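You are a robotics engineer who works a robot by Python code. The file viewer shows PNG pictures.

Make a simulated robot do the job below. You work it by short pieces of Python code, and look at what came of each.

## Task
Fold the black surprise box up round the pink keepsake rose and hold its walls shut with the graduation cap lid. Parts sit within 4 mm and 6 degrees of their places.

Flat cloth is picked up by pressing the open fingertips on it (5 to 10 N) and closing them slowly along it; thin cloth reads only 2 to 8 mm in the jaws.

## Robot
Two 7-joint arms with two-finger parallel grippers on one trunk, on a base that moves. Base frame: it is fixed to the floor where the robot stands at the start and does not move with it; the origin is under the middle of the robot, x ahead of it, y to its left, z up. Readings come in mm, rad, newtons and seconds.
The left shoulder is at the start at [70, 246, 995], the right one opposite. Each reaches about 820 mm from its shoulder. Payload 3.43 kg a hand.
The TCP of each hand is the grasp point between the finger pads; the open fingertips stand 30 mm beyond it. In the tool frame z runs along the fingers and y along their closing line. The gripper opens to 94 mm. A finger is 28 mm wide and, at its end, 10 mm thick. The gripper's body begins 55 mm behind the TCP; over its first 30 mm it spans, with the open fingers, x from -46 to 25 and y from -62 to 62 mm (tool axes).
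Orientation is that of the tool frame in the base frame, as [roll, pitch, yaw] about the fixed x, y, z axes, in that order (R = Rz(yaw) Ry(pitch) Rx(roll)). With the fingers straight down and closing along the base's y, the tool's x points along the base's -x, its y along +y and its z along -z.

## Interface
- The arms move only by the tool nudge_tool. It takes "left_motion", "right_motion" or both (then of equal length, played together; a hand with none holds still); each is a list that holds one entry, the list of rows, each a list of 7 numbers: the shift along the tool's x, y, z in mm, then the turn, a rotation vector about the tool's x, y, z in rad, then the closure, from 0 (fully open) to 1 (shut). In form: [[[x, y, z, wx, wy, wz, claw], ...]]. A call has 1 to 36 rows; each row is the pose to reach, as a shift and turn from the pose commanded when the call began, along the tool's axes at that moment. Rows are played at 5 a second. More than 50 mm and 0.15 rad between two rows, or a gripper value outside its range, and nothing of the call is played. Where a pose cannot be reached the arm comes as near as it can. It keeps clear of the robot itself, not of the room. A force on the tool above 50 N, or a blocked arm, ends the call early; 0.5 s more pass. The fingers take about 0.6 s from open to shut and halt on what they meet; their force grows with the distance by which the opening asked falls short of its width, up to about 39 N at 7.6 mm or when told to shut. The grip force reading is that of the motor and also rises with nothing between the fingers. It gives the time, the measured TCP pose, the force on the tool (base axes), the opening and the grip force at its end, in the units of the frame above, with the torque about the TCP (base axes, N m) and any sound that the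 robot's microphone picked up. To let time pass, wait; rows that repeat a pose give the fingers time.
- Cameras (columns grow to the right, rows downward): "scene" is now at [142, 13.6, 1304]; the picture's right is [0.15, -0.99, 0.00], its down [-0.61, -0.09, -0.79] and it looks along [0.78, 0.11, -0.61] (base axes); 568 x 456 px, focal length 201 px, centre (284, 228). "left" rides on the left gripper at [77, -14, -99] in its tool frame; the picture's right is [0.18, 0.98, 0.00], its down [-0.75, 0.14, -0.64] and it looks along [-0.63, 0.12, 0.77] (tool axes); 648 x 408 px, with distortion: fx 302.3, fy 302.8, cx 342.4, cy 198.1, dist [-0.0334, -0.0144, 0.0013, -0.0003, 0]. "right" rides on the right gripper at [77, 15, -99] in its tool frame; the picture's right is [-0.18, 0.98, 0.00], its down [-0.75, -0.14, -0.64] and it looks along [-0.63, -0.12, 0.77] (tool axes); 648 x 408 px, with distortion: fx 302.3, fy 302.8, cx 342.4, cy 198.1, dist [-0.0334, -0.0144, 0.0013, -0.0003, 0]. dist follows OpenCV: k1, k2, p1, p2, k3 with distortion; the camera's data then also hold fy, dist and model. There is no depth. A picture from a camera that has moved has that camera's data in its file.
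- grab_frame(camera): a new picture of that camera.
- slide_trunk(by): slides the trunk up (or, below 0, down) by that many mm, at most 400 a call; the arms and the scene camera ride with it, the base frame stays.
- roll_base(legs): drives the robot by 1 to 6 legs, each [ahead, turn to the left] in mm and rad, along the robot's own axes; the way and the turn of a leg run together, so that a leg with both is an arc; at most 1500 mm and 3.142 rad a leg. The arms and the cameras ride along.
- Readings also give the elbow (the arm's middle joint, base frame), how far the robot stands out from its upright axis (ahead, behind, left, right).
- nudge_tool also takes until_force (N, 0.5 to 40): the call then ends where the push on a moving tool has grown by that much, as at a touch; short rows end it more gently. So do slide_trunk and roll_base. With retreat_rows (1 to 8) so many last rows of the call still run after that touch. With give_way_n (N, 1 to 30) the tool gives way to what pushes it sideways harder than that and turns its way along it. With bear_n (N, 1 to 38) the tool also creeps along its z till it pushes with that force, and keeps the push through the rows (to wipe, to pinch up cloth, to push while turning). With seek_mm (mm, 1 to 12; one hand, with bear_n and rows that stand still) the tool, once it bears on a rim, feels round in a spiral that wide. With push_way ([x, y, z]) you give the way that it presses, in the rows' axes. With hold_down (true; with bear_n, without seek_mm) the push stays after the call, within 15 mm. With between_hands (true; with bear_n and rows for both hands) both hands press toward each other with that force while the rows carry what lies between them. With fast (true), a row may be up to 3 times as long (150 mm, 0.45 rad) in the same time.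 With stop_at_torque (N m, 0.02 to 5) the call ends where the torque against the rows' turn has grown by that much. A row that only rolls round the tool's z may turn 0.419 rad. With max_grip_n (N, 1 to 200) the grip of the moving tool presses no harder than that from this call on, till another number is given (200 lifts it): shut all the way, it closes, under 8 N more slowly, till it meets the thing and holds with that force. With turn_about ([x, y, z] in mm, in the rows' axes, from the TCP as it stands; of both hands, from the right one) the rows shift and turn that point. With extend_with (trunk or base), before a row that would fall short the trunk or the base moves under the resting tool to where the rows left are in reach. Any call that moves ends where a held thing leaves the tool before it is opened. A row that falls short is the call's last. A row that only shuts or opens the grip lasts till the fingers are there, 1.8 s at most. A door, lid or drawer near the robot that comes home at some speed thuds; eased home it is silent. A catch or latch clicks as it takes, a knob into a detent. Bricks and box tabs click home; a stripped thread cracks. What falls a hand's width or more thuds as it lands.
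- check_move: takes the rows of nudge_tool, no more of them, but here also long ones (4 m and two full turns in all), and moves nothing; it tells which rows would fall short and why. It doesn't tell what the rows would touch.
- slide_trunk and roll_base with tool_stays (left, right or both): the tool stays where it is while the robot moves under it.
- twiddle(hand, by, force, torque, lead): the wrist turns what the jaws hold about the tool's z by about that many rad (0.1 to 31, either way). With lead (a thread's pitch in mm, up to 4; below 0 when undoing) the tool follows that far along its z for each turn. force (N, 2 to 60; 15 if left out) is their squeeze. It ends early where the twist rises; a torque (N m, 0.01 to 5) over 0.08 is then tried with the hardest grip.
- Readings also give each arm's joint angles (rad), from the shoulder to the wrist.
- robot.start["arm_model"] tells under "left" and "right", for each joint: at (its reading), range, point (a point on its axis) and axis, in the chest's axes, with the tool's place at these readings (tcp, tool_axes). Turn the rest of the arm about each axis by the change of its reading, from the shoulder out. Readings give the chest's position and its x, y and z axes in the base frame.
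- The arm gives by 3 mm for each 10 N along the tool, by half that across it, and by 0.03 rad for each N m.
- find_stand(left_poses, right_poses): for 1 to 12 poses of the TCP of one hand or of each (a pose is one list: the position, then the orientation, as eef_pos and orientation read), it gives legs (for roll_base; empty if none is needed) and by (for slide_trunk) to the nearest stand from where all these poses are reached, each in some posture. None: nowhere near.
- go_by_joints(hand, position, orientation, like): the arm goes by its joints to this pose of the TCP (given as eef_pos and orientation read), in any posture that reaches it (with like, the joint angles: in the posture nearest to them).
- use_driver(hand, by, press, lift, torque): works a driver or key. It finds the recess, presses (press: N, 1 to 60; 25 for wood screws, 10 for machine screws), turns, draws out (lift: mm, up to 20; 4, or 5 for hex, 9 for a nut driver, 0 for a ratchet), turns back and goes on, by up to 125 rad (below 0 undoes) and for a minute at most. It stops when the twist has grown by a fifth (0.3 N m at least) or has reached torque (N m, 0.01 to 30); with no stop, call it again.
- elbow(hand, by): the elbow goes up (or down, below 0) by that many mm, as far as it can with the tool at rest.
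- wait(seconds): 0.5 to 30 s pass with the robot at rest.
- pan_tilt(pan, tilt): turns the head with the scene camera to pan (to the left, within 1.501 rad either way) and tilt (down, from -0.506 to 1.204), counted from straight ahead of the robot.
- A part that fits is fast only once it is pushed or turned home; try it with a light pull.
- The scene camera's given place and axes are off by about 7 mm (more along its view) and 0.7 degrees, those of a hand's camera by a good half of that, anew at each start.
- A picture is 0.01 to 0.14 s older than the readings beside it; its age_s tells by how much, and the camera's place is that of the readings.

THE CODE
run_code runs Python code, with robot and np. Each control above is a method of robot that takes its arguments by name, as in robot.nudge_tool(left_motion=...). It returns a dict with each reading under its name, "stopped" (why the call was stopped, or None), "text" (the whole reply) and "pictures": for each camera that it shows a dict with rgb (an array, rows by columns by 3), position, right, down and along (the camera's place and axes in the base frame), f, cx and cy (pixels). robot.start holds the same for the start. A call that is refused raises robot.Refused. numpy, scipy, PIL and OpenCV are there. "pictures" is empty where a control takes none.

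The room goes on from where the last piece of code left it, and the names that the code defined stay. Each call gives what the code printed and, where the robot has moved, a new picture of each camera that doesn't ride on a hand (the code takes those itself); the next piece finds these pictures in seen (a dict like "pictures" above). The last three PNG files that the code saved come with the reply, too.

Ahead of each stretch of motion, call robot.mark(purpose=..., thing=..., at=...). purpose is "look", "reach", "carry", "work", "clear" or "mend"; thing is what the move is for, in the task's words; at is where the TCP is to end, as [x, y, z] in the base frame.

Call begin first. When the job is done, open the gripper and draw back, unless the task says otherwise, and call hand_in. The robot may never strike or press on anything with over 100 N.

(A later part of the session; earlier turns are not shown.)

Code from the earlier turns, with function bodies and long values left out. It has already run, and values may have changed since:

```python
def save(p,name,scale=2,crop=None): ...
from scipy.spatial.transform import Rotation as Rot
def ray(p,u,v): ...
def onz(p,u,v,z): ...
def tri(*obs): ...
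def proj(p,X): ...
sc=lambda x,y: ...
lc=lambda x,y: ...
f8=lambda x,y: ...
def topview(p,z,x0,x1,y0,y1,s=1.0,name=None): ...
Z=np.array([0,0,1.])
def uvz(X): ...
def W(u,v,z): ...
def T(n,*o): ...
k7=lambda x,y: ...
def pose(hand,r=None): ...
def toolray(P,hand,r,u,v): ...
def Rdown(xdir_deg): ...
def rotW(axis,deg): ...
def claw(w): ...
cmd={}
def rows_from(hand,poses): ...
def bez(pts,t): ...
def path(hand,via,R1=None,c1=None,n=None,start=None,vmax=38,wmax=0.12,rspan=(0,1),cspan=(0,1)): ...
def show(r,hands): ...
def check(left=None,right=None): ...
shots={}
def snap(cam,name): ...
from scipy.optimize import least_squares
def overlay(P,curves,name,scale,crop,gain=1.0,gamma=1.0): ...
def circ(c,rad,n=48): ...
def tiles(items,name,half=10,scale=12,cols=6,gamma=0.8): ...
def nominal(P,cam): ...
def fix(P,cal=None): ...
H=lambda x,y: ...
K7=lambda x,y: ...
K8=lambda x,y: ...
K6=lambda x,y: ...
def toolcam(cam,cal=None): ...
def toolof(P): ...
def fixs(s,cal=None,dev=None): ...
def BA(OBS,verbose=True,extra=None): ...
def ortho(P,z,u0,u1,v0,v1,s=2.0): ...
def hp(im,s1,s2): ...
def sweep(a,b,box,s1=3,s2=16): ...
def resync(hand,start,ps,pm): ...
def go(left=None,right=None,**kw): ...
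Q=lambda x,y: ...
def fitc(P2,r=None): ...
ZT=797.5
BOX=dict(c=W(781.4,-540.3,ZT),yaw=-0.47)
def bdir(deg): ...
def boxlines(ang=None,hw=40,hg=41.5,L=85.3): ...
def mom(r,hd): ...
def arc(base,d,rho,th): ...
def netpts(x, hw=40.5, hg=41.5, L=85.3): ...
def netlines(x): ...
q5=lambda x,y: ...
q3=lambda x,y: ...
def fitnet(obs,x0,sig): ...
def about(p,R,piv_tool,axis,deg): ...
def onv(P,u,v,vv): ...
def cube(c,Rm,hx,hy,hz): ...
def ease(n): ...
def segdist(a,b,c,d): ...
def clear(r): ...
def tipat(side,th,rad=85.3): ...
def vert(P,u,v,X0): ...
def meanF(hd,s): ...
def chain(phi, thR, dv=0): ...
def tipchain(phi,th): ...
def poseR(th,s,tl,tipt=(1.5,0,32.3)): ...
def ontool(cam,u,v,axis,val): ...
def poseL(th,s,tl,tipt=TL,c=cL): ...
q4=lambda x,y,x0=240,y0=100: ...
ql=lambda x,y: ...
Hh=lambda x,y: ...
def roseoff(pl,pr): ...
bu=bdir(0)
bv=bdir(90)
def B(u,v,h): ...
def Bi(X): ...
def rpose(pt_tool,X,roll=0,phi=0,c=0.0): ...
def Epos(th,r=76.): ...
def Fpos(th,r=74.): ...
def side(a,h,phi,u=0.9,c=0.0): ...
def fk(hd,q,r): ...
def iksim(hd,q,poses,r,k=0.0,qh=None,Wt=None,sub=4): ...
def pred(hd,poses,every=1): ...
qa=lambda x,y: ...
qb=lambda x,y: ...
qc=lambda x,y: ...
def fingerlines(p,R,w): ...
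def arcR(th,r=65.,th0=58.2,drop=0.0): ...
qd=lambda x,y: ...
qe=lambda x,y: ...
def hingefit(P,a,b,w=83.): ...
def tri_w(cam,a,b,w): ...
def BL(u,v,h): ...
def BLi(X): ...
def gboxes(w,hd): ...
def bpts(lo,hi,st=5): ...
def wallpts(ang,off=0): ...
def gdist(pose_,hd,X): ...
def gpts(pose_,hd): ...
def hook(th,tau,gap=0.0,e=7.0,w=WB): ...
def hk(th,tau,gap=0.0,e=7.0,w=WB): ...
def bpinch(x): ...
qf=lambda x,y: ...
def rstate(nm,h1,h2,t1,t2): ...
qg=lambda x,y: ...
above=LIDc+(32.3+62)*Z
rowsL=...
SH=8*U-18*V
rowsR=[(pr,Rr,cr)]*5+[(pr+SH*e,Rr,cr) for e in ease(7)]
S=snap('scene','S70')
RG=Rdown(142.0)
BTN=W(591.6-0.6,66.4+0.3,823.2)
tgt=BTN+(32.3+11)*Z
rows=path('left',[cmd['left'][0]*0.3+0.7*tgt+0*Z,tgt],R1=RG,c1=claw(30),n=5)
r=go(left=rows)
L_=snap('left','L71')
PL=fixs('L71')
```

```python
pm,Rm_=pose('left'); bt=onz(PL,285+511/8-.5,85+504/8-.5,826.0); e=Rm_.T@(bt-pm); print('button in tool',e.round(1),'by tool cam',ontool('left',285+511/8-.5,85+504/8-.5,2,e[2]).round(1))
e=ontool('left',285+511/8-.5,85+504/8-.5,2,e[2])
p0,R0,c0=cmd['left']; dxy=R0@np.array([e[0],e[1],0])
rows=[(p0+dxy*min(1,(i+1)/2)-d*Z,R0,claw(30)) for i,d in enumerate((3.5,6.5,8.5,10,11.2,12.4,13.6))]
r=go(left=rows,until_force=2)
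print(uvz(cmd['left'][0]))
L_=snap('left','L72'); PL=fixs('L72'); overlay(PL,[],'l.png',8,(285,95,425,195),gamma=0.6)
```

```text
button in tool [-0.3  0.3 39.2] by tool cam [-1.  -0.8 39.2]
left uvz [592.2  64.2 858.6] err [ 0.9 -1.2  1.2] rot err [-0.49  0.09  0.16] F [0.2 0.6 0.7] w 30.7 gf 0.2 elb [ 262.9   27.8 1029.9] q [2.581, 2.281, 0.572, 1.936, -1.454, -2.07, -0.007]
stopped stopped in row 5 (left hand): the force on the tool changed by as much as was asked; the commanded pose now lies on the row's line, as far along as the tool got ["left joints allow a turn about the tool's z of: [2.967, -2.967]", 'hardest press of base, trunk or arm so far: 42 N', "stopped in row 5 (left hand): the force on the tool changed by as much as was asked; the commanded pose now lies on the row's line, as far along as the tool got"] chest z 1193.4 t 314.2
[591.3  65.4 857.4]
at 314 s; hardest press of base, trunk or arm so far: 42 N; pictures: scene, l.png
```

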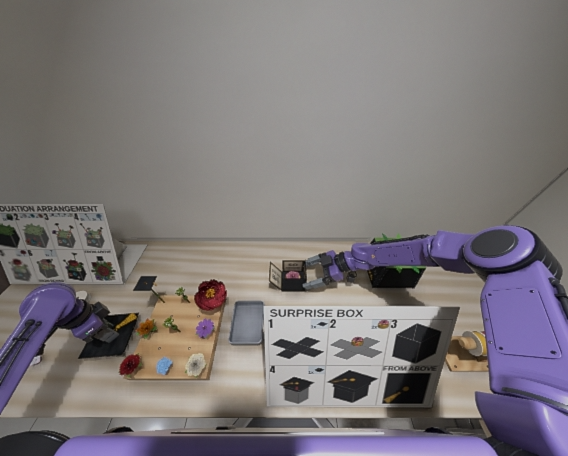

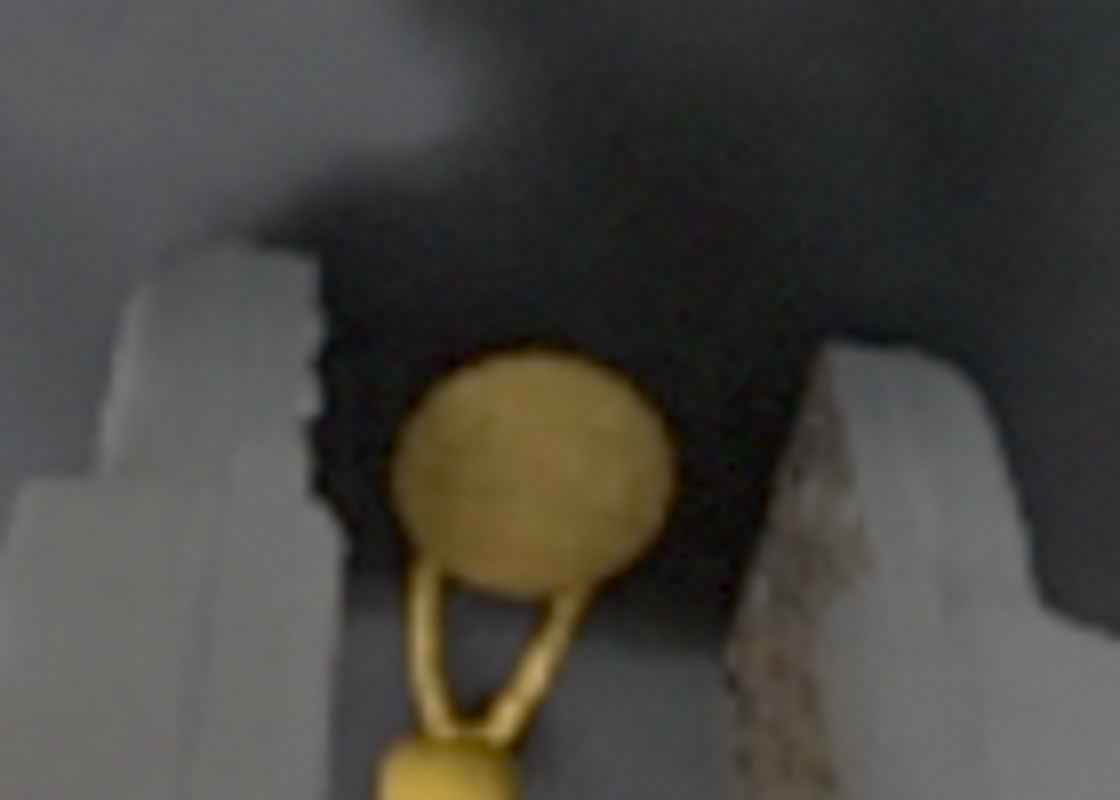

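```python
def corner(P,x,y,half=9):
    return tuple(np.array(H(x,y)))
P70,P71,P72=fixs('L70'),fixs('L71'),fixs('L72')
def edgefit(P,a,b,n=30,hw=4,lo=0.1,hi=0.9):
    g=P['rgb'].astype(float).mean(2); a=np.array(a,float); b=np.array(b,float); t=(b-a)/np.linalg.norm(b-a); nn=np.array([-t[1],t[0]]); out=[]
    from scipy.ndimage import map_coordinates
    for s in np.linspace(lo,hi,n):
        c=a+s*(b-a); k=np.linspace(-hw,hw,8*hw+1); X=c[None]+k[:,None]*nn
        v=np.mean([map_coordinates(g,[(X+j*t)[:,1],(X+j*t)[:,0]],order=1,mode='nearest') for j in(-1,0,1)],0)
        l,h=v[:6].mean(),v[-6:].mean()
        if abs(h-l)<12: continue
        f=(v-l)/(h-l); i=np.argmax(f>0.5)
        if i==0: continue
        out.append(c+nn*(k[i-1]+(0.5-f[i-1])/(f[i]-f[i-1])*(k[i]-k[i-1])))
    return np.array(out)
overlay(P72,[],'l2.png',2,(0,0,648,408),gamma=0.7)
print(tri((P70,*Hh(466,68)),(P71,*Hh(379,227))),tri((P70,*Hh(885,329)),(P71,*Hh(975,351))))
a=tri((P70,*Hh(466,68)),(P71,*Hh(379,227)))[0]; b=tri((P70,*Hh(885,329)),(P71,*Hh(975,351)))[0]; print(np.linalg.norm(a-b)/2**.5)
print(tri((P70,*Hh(703,218)),(P72,285+535/8-.5,95+473/8-.5)))
print(uvz(toolof(shots['L72'])[0]),uvz(toolof(shots['L71'])[0]),uvz(toolof(shots['L70'])[0]))
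```

```text
(array([439.6, 306.9, 824.7]), [0.1, 0.1]) (array([458. , 473.8, 824.4]), [0.3, 0.3])
118.73133537529175
(array([449.4, 389.9, 825.1]), [0.7, 0.7])
[590.8  65.1 856.3] [591.3  67.6 864.8] [590.8  65.  915.8]
at 314 s; hardest press of base, trunk or arm so far: 42 N; pictures: l2.png
```

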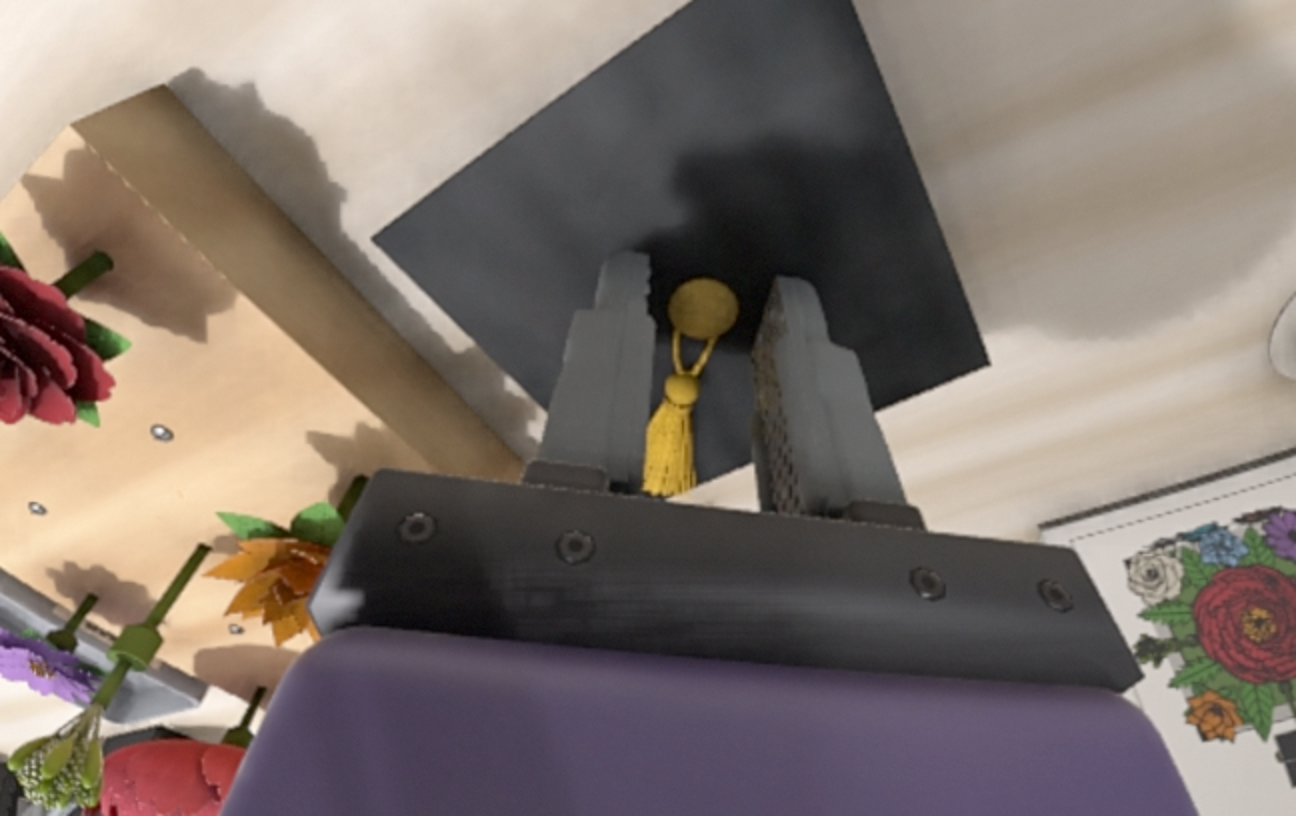

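```python
TCl=toolcam('left')
def lidfit(nm,cs,x0=None,free_tilt=False,S=None,z=None):
    # edges of the board in the tool frame from sub-pixel edge points
    P=dict(TCl); P['rgb']=shots[nm]['rgb']; E=[edgefit(P,Hh(*a),Hh(*b)) for a,b in cs]
    def model(x):
        Rl_=Rot.from_rotvec(np.deg2rad([x[4],x[5],0])).as_matrix()@Rot.from_euler('z',x[3],degrees=True).as_matrix(); return np.array(x[:3]),Rl_
    def f(x):
        c,Rl_=model(x); res=[]
        for pts in E:
            Y=[]
            for uv in pts:
                o,d_=ray(P,*uv); X=o+d_*((c-o)@Rl_[:,2])/(d_@Rl_[:,2]); Y.append(Rl_.T@(X-c))
            Y=np.array(Y); m=Y.mean(0); k=int(abs(m[1])>abs(m[0])); res+=list((np.abs(Y[:,k])-x[6]/2)/0.15)
        pri=[(x[4])/(3 if free_tilt else .01),x[5]/(3 if free_tilt else .01)]
        if S: pri.append((x[6]-S)/.01)
        if z: pri.append((x[2]-z)/.01)
        return np.r_[res,pri]
    s=least_squares(f,x0 if x0 is not None else np.array([0,0,32.3,45,0,0,118.]),loss='soft_l1'); print(nm,s.x.round(2),'rms',(np.std(s.fun)*.15).round(2),[len(e) for e in E]); return s.x
CS=[((372,238),(692,0)),((372,238),(548,410)),((990,364),(852,0)),((990,364),(878,411))]
xl=lidfit('L72',CS,z=32.3); xl2=lidfit('L72',CS,z=32.3,free_tilt=True)
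im=shots['L72']['rgb'].astype(float); m=(im[:,:,0]-im[:,:,2])>35
sub=m[135:171,330:374]; ys,xs=np.nonzero(sub)
P=dict(TCl); P['rgb']=im
cur=[]
for zc,c_ in((32.3,0),(29.8,0)):
    cur.append(np.array([(xl[0]+9*np.cos(a),xl[1]+9*np.sin(a),zc) for a in np.linspace(0,6.29,60)]))
overlay(P,cur,'l.png',16,(325,128,385,180),gamma=0.6)
```

```text
L72 [  0.59   0.34  32.3   48.17  -0.04  -0.   118.95] rms 0.11 [30, 30, 30, 30]
L72 [  0.59   0.23  32.3   47.97  -0.29   0.1  118.94] rms 0.05 [30, 30, 30, 30]
at 314 s; hardest press of base, trunk or arm so far: 42 N; pictures: l.png
```

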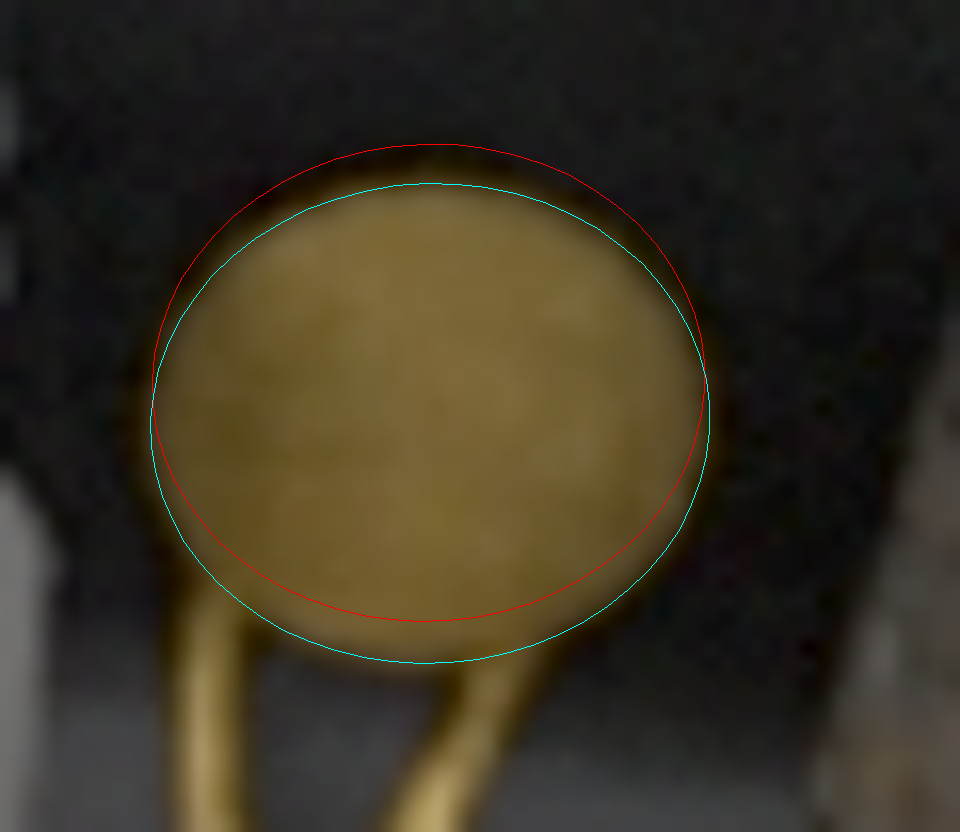

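```python
p0,R0,c0=cmd['left']; p1=p0-0.6*Z+R0@np.array([0.3,0.2,0])
r=go(left=[(p1,R0,c0),(p1,R0,claw(8))],max_grip_n=18)
L_=snap('left','L73'); overlay(fixs('L73'),[],'l.png',2,(0,0,648,408),gamma=0.7)
xl=lidfit('L73',CS,free_tilt=True,S=118.95)
```

```text
left uvz [592.5  64.2 858.6] err [ 1.2 -1.5  1.8] rot err [-0.26  0.02  0.16] F [-0.5 -0.   2. ] w 16.7 gf 15.7 elb [ 262.9   27.8 1029.9] q [2.583, 2.281, 0.571, 1.936, -1.457, -2.068, -0.009]
stopped None ["left joints allow a turn about the tool's z of: [2.967, -2.967]", 'hardest press of base, trunk or arm so far: 42 N'] chest z 1193.4 t 315.6
L73 [  0.67   0.34  32.32  48.24  -0.18   0.16 118.95] rms 0.05 [30, 30, 30, 30]
at 316 s; hardest press of base, trunk or arm so far: 42 N; pictures: scene, l.png
```

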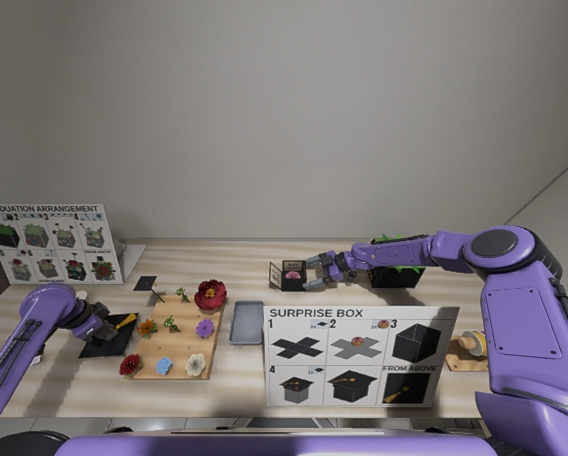

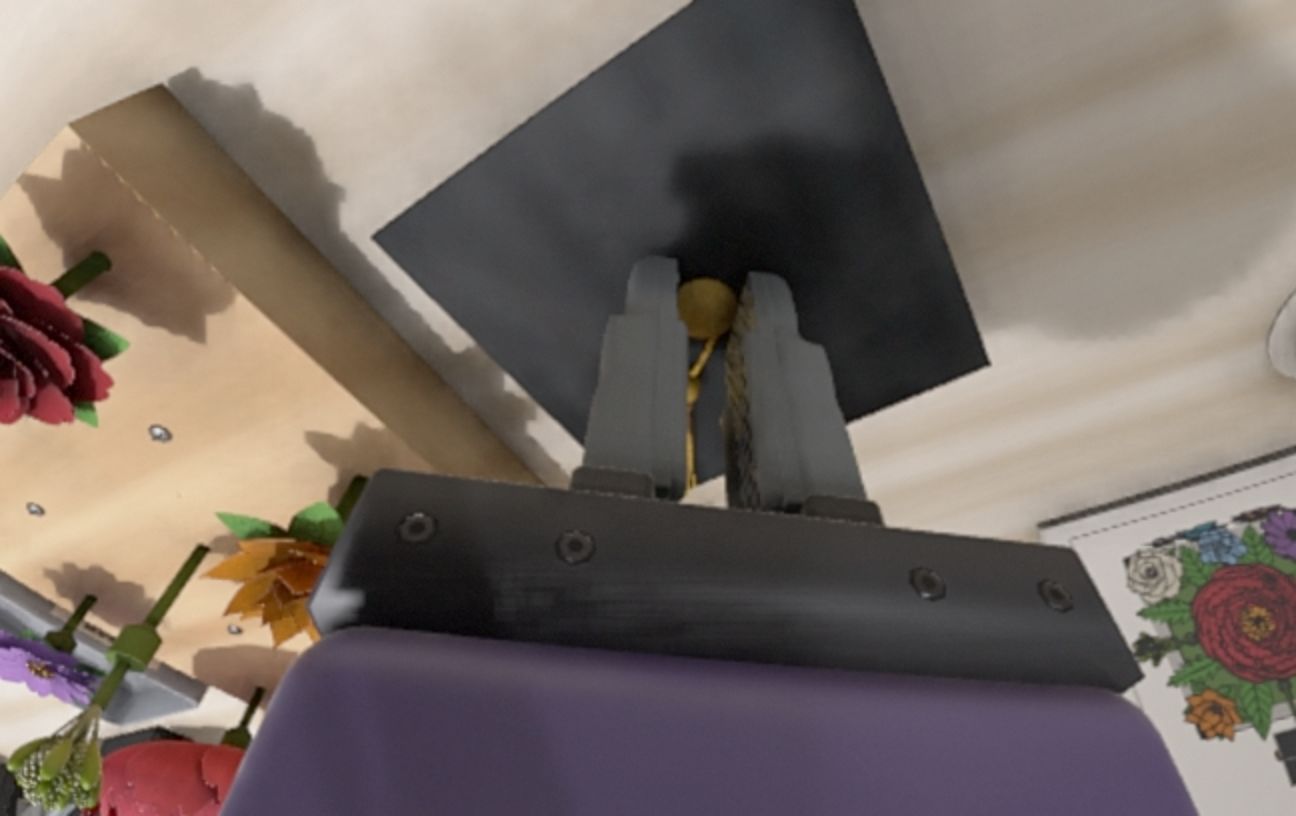

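```python
p0,R0,c0=cmd['left']
rows=[(p0+d*Z,R0,c0) for d in(2,6,12,19,26)]
robot.mark(purpose='carry',thing='graduation cap lid',at=(B(0,0,87+32.3)).tolist())
r=go(left=rows)
L_=snap('left','L74'); overlay(fixs('L74'),[],'l.png',2,(0,0,648,408),gamma=0.7)
xl=lidfit('L74',CS,free_tilt=True,S=118.95)
S=snap('scene','S74'); save(S,'s.png',8,(40,280,200,390))
```

```text
left uvz [590.8  65.4 883.6] err [-0.4 -0.4  0.8] rot err [-0.38  0.02  0.16] F [-0.2 -0.3 -0.4] w 16.7 gf 15.1 elb [ 260.9   35.3 1045.1] q [2.538, 2.231, 0.635, 1.97, -1.365, -2.108, 0.045]
stopped None ["left joints allow a turn about the tool's z of: [3.142, -2.967]", 'hardest press of base, trunk or arm so far: 42 N'] chest z 1193.4 t 317.0
L74 [  0.63   0.29  32.16  48.23  -0.17   0.49 118.95] rms 0.11 [30, 10, 30, 30]
at 317 s; hardest press of base, trunk or arm so far: 42 N; pictures: scene, l.png, s.png
```

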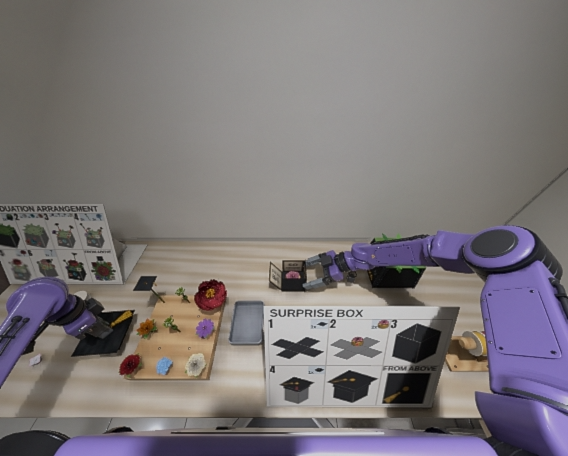

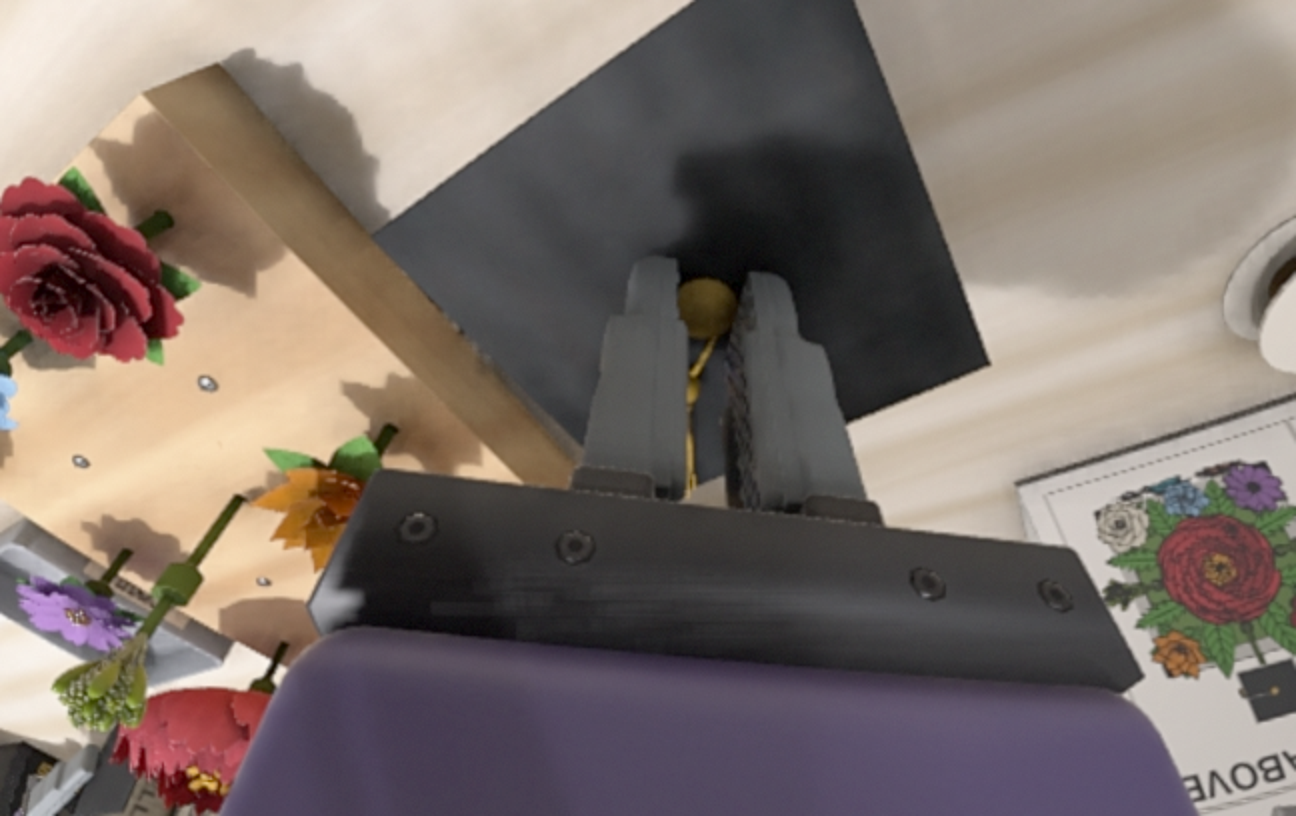

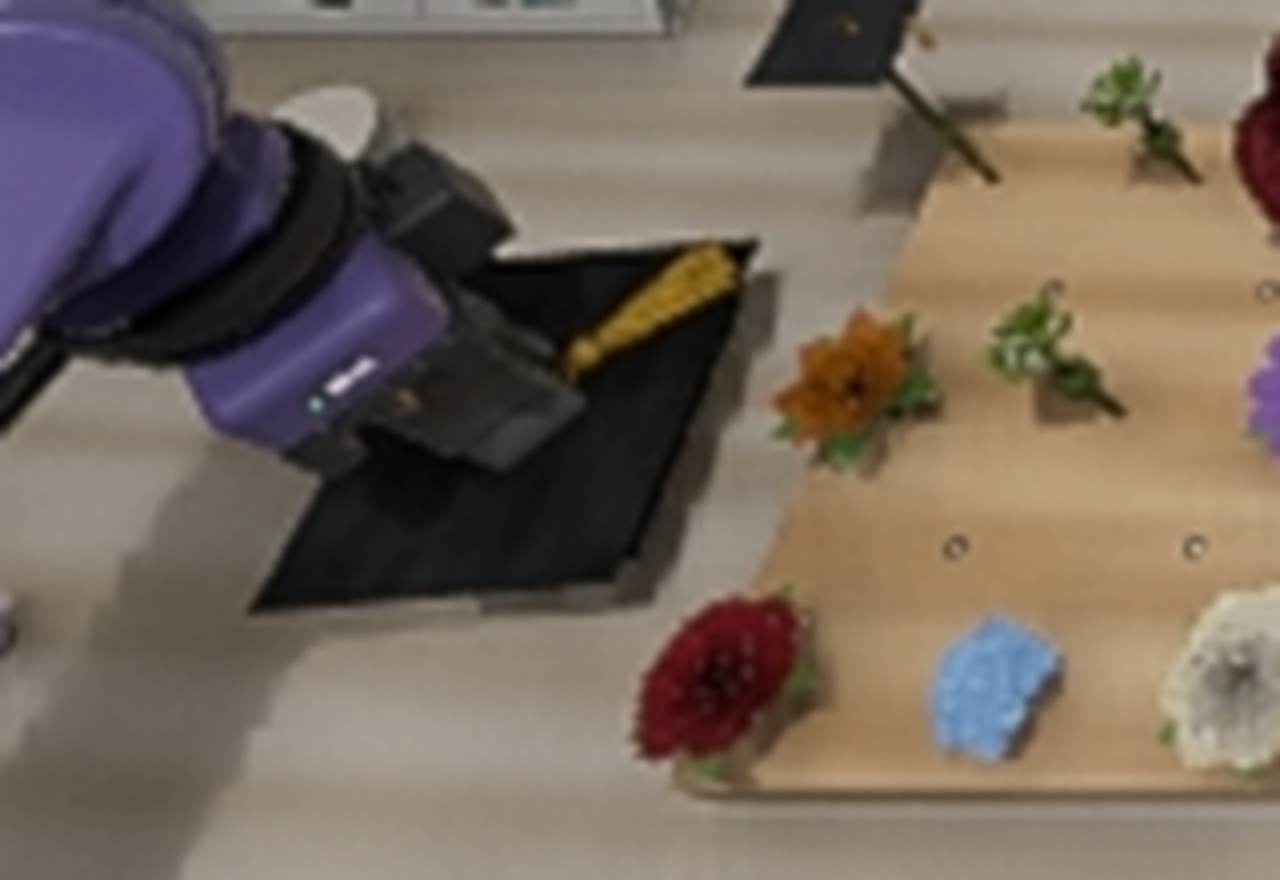

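```python
YF=-0.6+48.23-90
stage=B(0,128,150+32.3)
p0,R0,c0=cmd['left']
def carry(via,n=32,sp=(0.1,0.95)):
    base=path('left',via,n=n); out=[]
    for i,(p,R,c) in enumerate(base):
        x=np.clip(((i+1)/n-sp[0])/(sp[1]-sp[0]),0,1); e=0.75*x+0.25*x*x*(3-2*x)
        out.append((p,Rdown(142+(YF-142)*e),c))
    return out
rowsC=carry([p0+190*Z,W(585,70,1130),W(700,-120,1110),W(785,-330,1110),stage+70*Z,stage],n=32)
for p,R,c in rowsC: print(uvz(p-59*Z),end=' ')
print(); print(check(left=rowsC)); pred('left',rowsC,3)
print(max(np.linalg.norm(Rot.from_matrix(a[1].T@b[1]).as_rotvec()) for a,b in zip(rowsC,rowsC[1:])))
```

```text
[591.2  65.8 833.6] [591.2  65.8 845.6] [591.2  65.7 859.7] [591.3  65.5 875.7] [591.5  64.9 893.6] [592.1  63.6 913.1] [593.5  61.  933.9] [596.   56.  955.5] [600.5  47.4 977. ] [607.5  34.1 996.3] [ 616.9   16.2 1011.9] [ 627.7   -4.9 1023.2] [ 639.4  -27.8 1031. ] [ 651.4  -51.8 1036.2] [ 663.6  -76.4 1039.3] [ 675.6 -101.4 1040.8] [ 687.5 -126.5 1041.1] [ 699.1 -151.6 1040.2] [ 710.4 -176.4 1038.3] [ 721.2 -200.9 1035.4] [ 731.4 -224.8 1031.5] [ 741.  -247.9 1026.7] [ 749.9 -270.2 1020.8] [ 757.9 -291.2 1013.7] [ 764.9 -310.6 1005.3] [ 770.7 -328.1  995.2] [ 775.2 -343.   983.4] [ 778.1 -354.4  970. ] [ 779.7 -361.8  955.9] [ 780.2 -365.8  942.4] [ 780.3 -367.4  930.5] [ 780.2 -367.7  920.8] 
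every row is in reach
0 elb [ 258.5   36.3 1048. ] wr [ 591.2   65.8 1082.6] board 344.0 477.0 481.0 lim 0.34 [ 2.52  2.23  0.66  1.99 -1.34 -2.13  0.06]
3 elb [ 261.2   47.1 1066.1] wr [ 591.3   65.5 1124.7] board 344.0 481.0 481.0 lim 0.4 [ 2.48  2.16  0.77  2.03 -1.18 -2.23  0.09]
6 elb [ 270.8   60.1 1089.9] wr [ 593.5   61.  1182.9] board 344.0 487.0 476.0 lim 0.45 [ 2.45  2.08  0.91  2.06 -0.94 -2.4  -0.05]
9 elb [ 296.2   76.  1126.8] wr [ 607.5   34.1 1245.3] board 344.0 483.0 450.0 lim 0.33 [ 2.43  1.92  1.03  2.08 -0.67 -2.53 -0.16]
12 elb [ 341.3   85.1 1174.6] wr [ 639.4  -27.8 1280. ] board 344.0 447.0 394.0 lim 0.42 [ 2.51  1.69  0.94  2.09 -0.58 -2.41 -0.4 ]
15 elb [ 394.3   75.  1240. ] wr [ 675.7 -101.4 1289.8] board 344.0 398.0 332.0 lim 0.45 [ 2.46  1.39  0.91  2.07 -0.62 -2.1  -0.8 ]
18 elb [ 455.5   42.1 1282.7] wr [ 710.4 -176.4 1287.3] board 344.0 353.0 277.0 lim 0.53 [ 2.31  1.11  1.01  1.99 -0.64 -1.89 -1.17]
21 elb [ 513.1   -2.1 1294.6] wr [ 741.1 -247.9 1275.7] board 344.0 316.0 238.0 lim 0.65 [ 2.14  0.87  1.13  1.87 -0.67 -1.79 -1.49]
24 elb [ 558.1  -47.8 1284.3] wr [ 765.  -310.6 1254.3] board 343.0 287.0 218.0 lim 0.78 [ 1.99  0.68  1.23  1.73 -0.72 -1.75 -1.79]
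27 elb [ 586.1  -81.9 1259.2] wr [ 778.2 -354.3 1219. ] board 331.0 258.0 214.0 lim 0.88 [ 1.86  0.55  1.29  1.63 -0.81 -1.72 -2.08]
30 elb [ 596.   -91.8 1232.7] wr [ 780.4 -367.3 1179.5] board 322.0 234.0 213.0 lim 0.7 [ 1.75  0.51  1.31  1.6  -0.91 -1.67 -2.3 ]
31 elb [ 596.9  -92.5 1227.9] wr [ 780.3 -367.7 1169.8] board 321.0 229.0 213.0 lim 0.69 [ 1.73  0.51  1.31  1.6  -0.94 -1.66 -2.31]
0.13305020733193818
at 317 s; hardest press of base, trunk or arm so far: 42 N; pictures: scene
```

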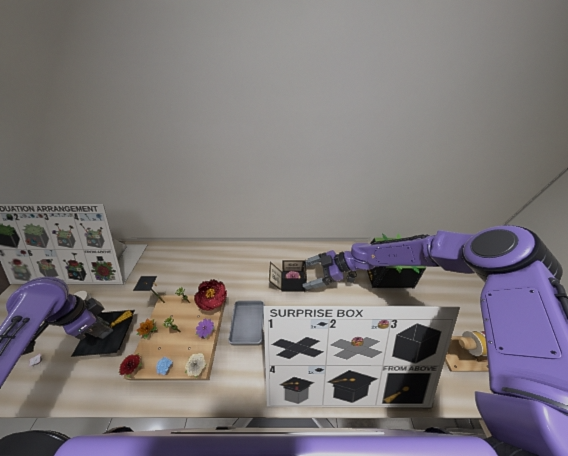

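```python
r=go(left=rowsC); clear(r); print('right F',uvz(r['right_contact_force']),r['right_grip_width'])
R_=snap('right','R75'); L_=snap('left','L75'); S=snap('scene','S75')
PL=fixs('L75'); PR=fixs('R75')
overlay(PL,netlines(np.array([-0.6,-0.1,0,0,0,0,93.5,60,93.5,90])),'l.png',2,(0,0,648,408),gamma=0.7); overlay(PR,[],'r.png',5,(240,170,480,300),gamma=0.6); save(S,'s.png',6,(220,210,420,320))
```

```text
left uvz [ 782.8 -367.6  980.2] err [2.5 0.1 0.4] rot err [-0.16  0.37 -0.02] F [-0.7 -0.3  0. ] w 16.7 gf 15.5 elb [ 597.8  -95.2 1231.1] q [1.756, 0.496, 1.283, 1.585, -0.909, -1.644, -2.332]
stopped None ["left joints allow a turn about the tool's z of: [0.873, -6.109]", 'hardest press of base, trunk or arm so far: 42 N'] chest z 1190.6 t 323.9
left board clearance (axis): upper 320.0 fore 232.0 hand 216.0
right board clearance (axis): upper 149.0 fore 105.0 hand 231.0
right F [0.4 0.1 0.1] 80.6
at 324 s; hardest press of base, trunk or arm so far: 42 N; pictures: scene, l.png, r.png, s.png
```

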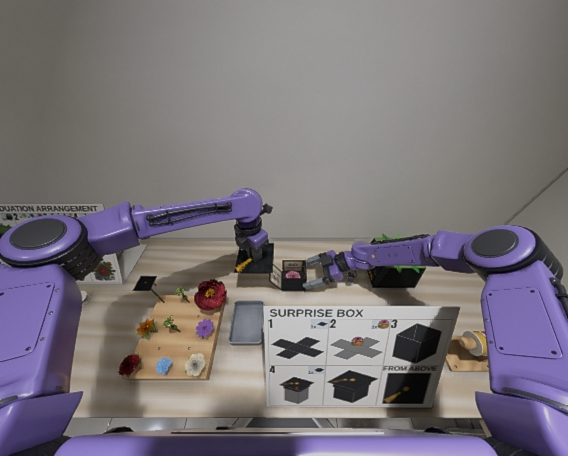

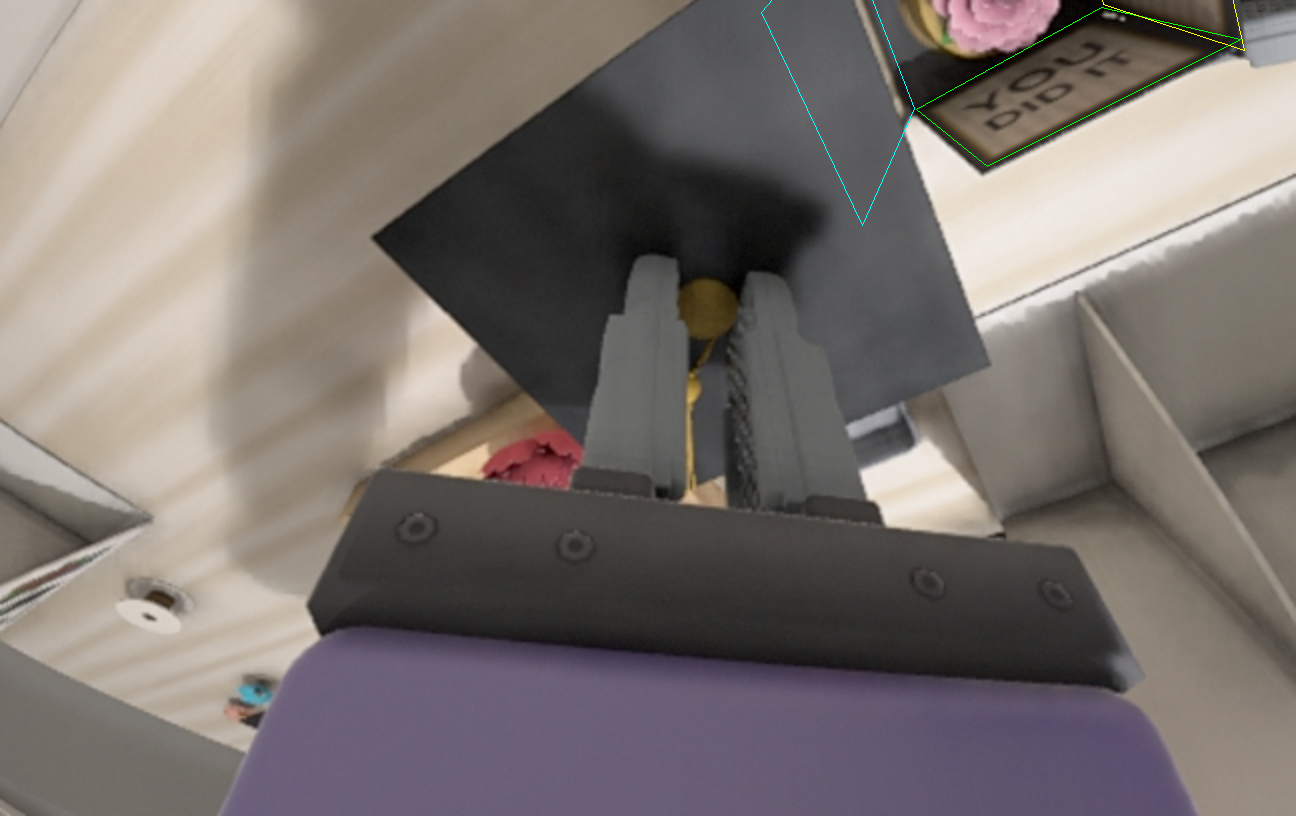

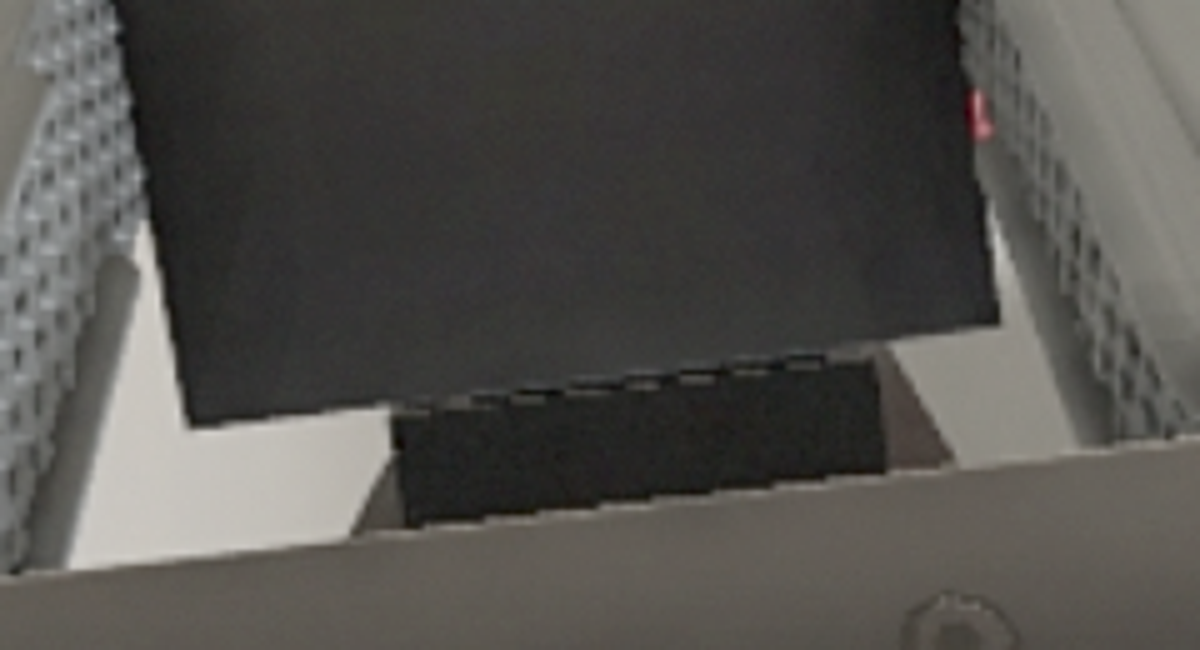

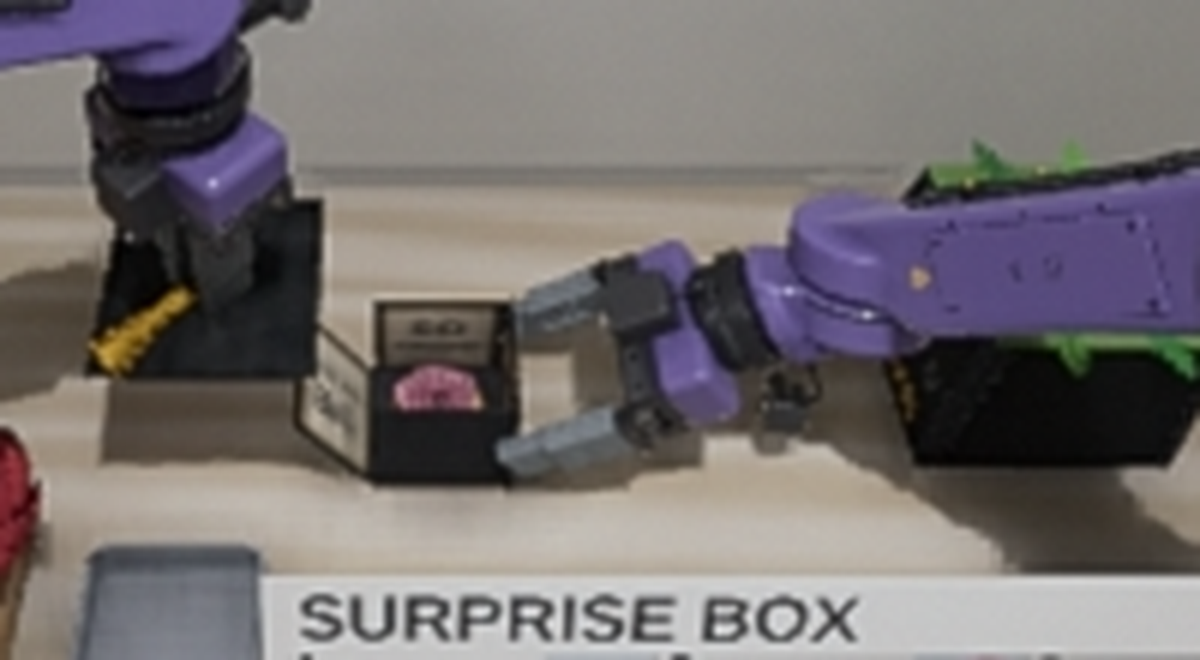

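```python
CS2=[((372,238),(692,0)),((372,238),(470,335)),((990,364),(918,150)),((990,364),(850,422))]
xl=lidfit('L75',CS2,free_tilt=True,S=118.95)
q5r=lambda x,y:np.array((240+x/5-.5,170+y/5-.5))
def onv(P,uv,v):
    o,d_=ray(P,*uv); return o+d_*(v-(o-BOX['c'])@bv)/(d_@bv)
rstate('R75',np.array((200+135/3-.5,30+171/3-.5)),np.array((200+659/3-.5,30+68/3-.5)),q5r(188,430),q5r(1001,323))
for vv in(-42.7,-43.5): print('rim',Bi(onv(PR,q5r(188,430),vv)),Bi(onv(PR,q5r(1001,323),vv)))
pm,Rm_=pose('left'); print('lid centre',Bi(pm+Rm_@xl[:3]),Bi(toolof(shots['L75'])[0]+Rm_@xl[:3]))
for vv in(82,85): print('skirt',Bi(onv(PR,q5r(390,419),vv)),Bi(onv(PR,q5r(878,359),vv)),Bi(onv(PR,q5r(406,525),vv)),Bi(onv(PR,q5r(886,470),vv)))
overlay(PL,[],'l.png',6,(440,0,640,100),gamma=0.6)
overlay(PR,[],'r.png',12,(300,225,440,290),gamma=0.5)
```

```text
L75 [  0.51   0.29  32.24  48.11  -0.44   0.53 118.95] rms 0.07 [30, 30, 30, 24]
hinge [37.1 -0.2 49.9] [  0.2 -42.3   4.8] tip [-33.7  -0.3   4.4] [  0.4 -41.4  89. ] len 84.2 lean in 0.6 a_t 5.7 h_t 40.7
rim [ 40.7 -42.7  86.6] [-39.1 -42.7  86.5]
rim [ 40.5 -43.5  86.4] [-39.  -43.5  86.3]
lid centre [  2.5 127.6 150.5] [  1.9 129.5 150.4]
skirt [ 48.5  82.  122.5] [-40.6  82.  123.1] [ 48.9  82.  142.9] [-39.4  82.  143.5]
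skirt [ 49.2  85.  123.3] [-40.9  85.  123.9] [ 49.6  85.  143.9] [-39.7  85.  144.6]
at 324 s; hardest press of base, trunk or arm so far: 42 N; pictures: l.png, r.png
```

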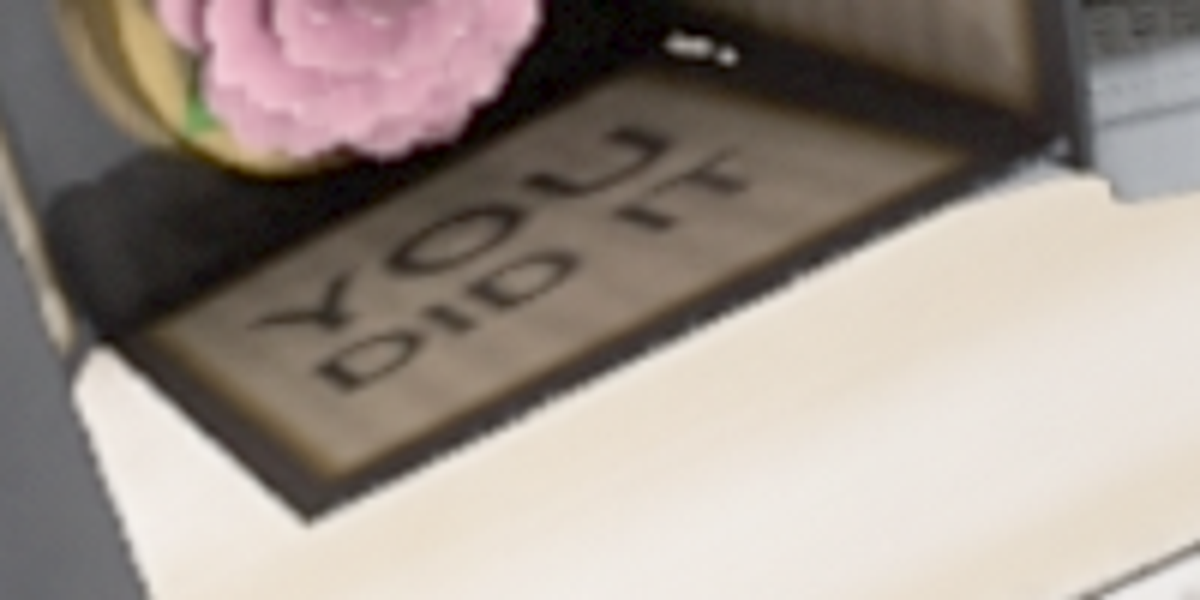

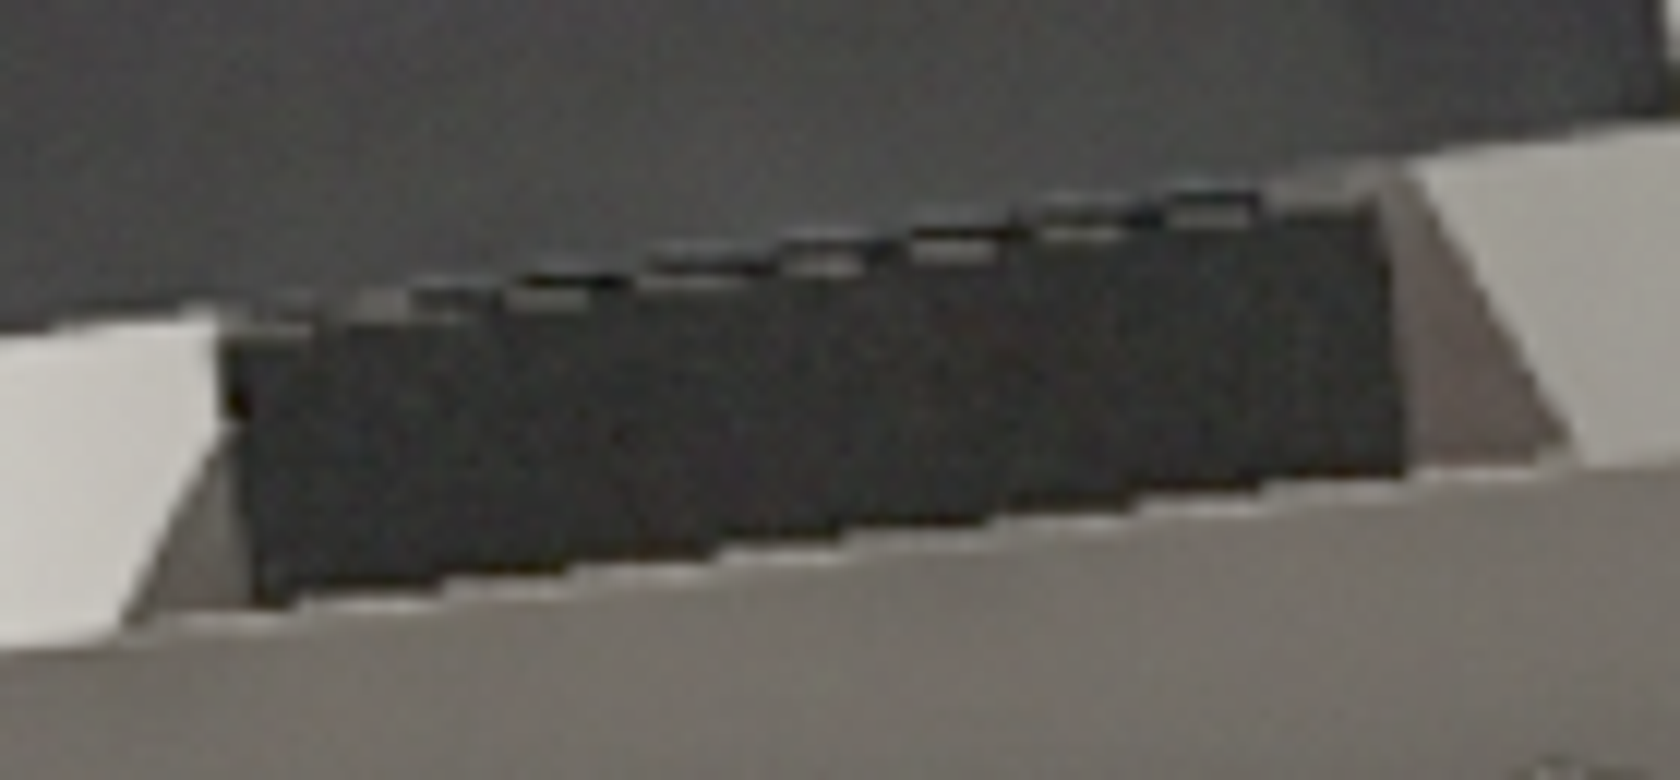

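```python
q6=lambda x,y:np.array((440+x/6-.5,y/6-.5))
E=edgefit(PL,q6(309,523),q6(960,205),n=25,hw=3); X=np.array([(onz(PL,*e,ZT+86.3)-BOX['c']) for e in E]); uu,vv=X@bu,X@bv
k=np.polyfit(vv,uu,1); print('N rim: u',k[1].round(2),'yaw',-np.rad2deg(k[0]).round(2))
El=edgefit(PL,Hh(990,364),Hh(918,150),n=25); pm,Rm_=pose('left'); zt=(toolof(shots['L75'])[0]+Rm_@xl[:3])[2]
X=np.array([(onz(PL,*e,zt)-BOX['c']) for e in El]); k=np.polyfit(X@bu,X@bv,1); print('lid R edge v',k[1].round(2),'yaw',np.rad2deg(k[0]).round(2))
El=edgefit(PL,Hh(990,364),Hh(850,422),n=25); X=np.array([(onz(PL,*e,zt)-BOX['c']) for e in El]); k=np.polyfit(X@bv,X@bu,1); print('lid N edge u',np.polyval(k,90).round(2),'yaw',-np.rad2deg(k[0]).round(2))
print('N top L corner',Bi(onz(PL,*q6(309,523),ZT+86.3)),'R top N corner',Bi(onz(PL,*q6(1091,170),ZT+86.3)),'base corner',Bi(onz(PL,*q6(105,340),ZT+0.6)))
RLID=rotW(bv,-0.35)@Rdown(YF); CT=np.array([0.55,0.3,32.27])
ADJ=np.array([-4.3,-0.6,-0.4])     # command offsets in u, v, h
def lidpose(Kv,Kh,al,du=0.0):
    Ra=rotW(bu,-al); c=B(du+ADJ[0],Kv+ADJ[1],Kh+ADJ[2])-Ra@(43.5*bv-27*Z); R=Ra@RLID
    return (c-R@CT,R,cmd['left'][2])
def lidpts(Kv,Kh,al):
    Ra=rotW(bu,-al); c=B(0,Kv,Kh)-Ra@(43.5*bv-27*Z); t=np.linspace(-1,1,45); o=[]
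    for h,w in((-27,44),(-18,44),(-9,44),(-1,59.5)):
        for s in(1,-1): o+=[c+Ra@(s*w*bu+w*x*bv+h*Z) for x in t]+[c+Ra@(s*w*bv+w*x*bu+h*Z) for x in t]
    return np.array(o)
from scipy.spatial import cKDTree
pA,RA=pose('right'); Apose=(pA-2.5*Z,RA,claw(80.6))
wp=wallpts(dict(F=93.5,N=93.5,L=60,R=90))
K1=[(171.5+(93-171.5)*e,123+(82-123)*e**1.3,18*min(1,1.4*e)) for e in ease(7)]
for k in K1+[(91,72,18),(89,65,18)]:
    lp=lidpts(*k); print(np.round(k,1),{s:round(cKDTree(v).query(lp)[0].min(),1) for s,v in wp.items()},round(gdist(Apose,'right',lp),1))
rows=[lidpose(*k) for k in K1]
print(check(left=rows)); pred('left',rows+[lidpose(42,79,8),lidpose(43,60,0)],4)
```

```text
N rim: u -38.71 yaw -0.31
lid R edge v 69.86 yaw -0.07
lid N edge u -58.17 yaw -0.68
N top L corner [-38.1  42.7  86.3] R top N corner [-42.3 -40.4  86.3] base corner [-43.1  41.8   0.6]
[164.4 121.2   2.3] {'F': np.float64(53.3), 'L': np.float64(49.9), 'N': np.float64(53.3), 'R': np.float64(123.1), 'rose': np.float64(104.9)} 126.7
[153.2 116.8   5.9] {'F': np.float64(47.5), 'L': np.float64(49.2), 'N': np.float64(47.5), 'R': np.float64(115.0), 'rose': np.float64(101.1)} 118.5
[139.5 110.2  10.3] {'F': np.float64(42.0), 'L': np.float64(45.0), 'N': np.float64(42.0), 'R': np.float64(103.2), 'rose': np.float64(95.5)} 108.6
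[125.  102.2  14.9] {'F': np.float64(38.3), 'L': np.float64(37.4), 'N': np.float64(38.3), 'R': np.float64(90.9), 'rose': np.float64(90.2)} 98.4
[111.3  94.   18. ] {'F': np.float64(30.5), 'L': np.float64(27.0), 'N': np.float64(30.5), 'R': np.float64(78.2), 'rose': np.float64(83.9)} 87.3
[100.1  86.8  18. ] {'F': np.float64(20.7), 'L': np.float64(16.8), 'N': np.float64(20.7), 'R': np.float64(64.9), 'rose': np.float64(75.7)} 74.6
[93. 82. 18.] {'F': np.float64(14.6), 'L': np.float64(10.3), 'N': np.float64(14.6), 'R': np.float64(56.5), 'rose': np.float64(70.2)} 66.6
[91 72 18] {'F': np.float64(7.8), 'L': np.float64(3.5), 'N': np.float64(7.8), 'R': np.float64(51.3), 'rose': np.float64(60.1)} 57.4
[89 65 18] {'F': np.float64(6.4), 'L': np.float64(3.7), 'N': np.float64(6.4), 'R': np.float64(48.0), 'rose': np.float64(53.0)} 50.8
every row is in reach
0 elb [ 594.3  -88.  1229.4] wr [ 774.5 -364.8 1169.1] board 322.0 226.0 207.0 lim 0.68 [ 1.75  0.52  1.29  1.63 -0.94 -1.6  -2.33]
4 elb [ 590.   -73.2 1193.9] wr [ 774.7 -348.7 1141.4] board 322.0 220.0 206.0 lim 0.52 [ 1.6   0.58  1.4   1.65 -1.02 -1.34 -2.48]
8 elb [ 621.8 -209.9 1195.2] wr [ 773.1 -496.1 1106.4] board 242.0 161.0 201.0 lim 0.49 [ 1.62  0.09  1.26  1.28 -0.99 -1.53 -2.26]
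at 324 s; hardest press of base, trunk or arm so far: 42 N; pictures: scene
```

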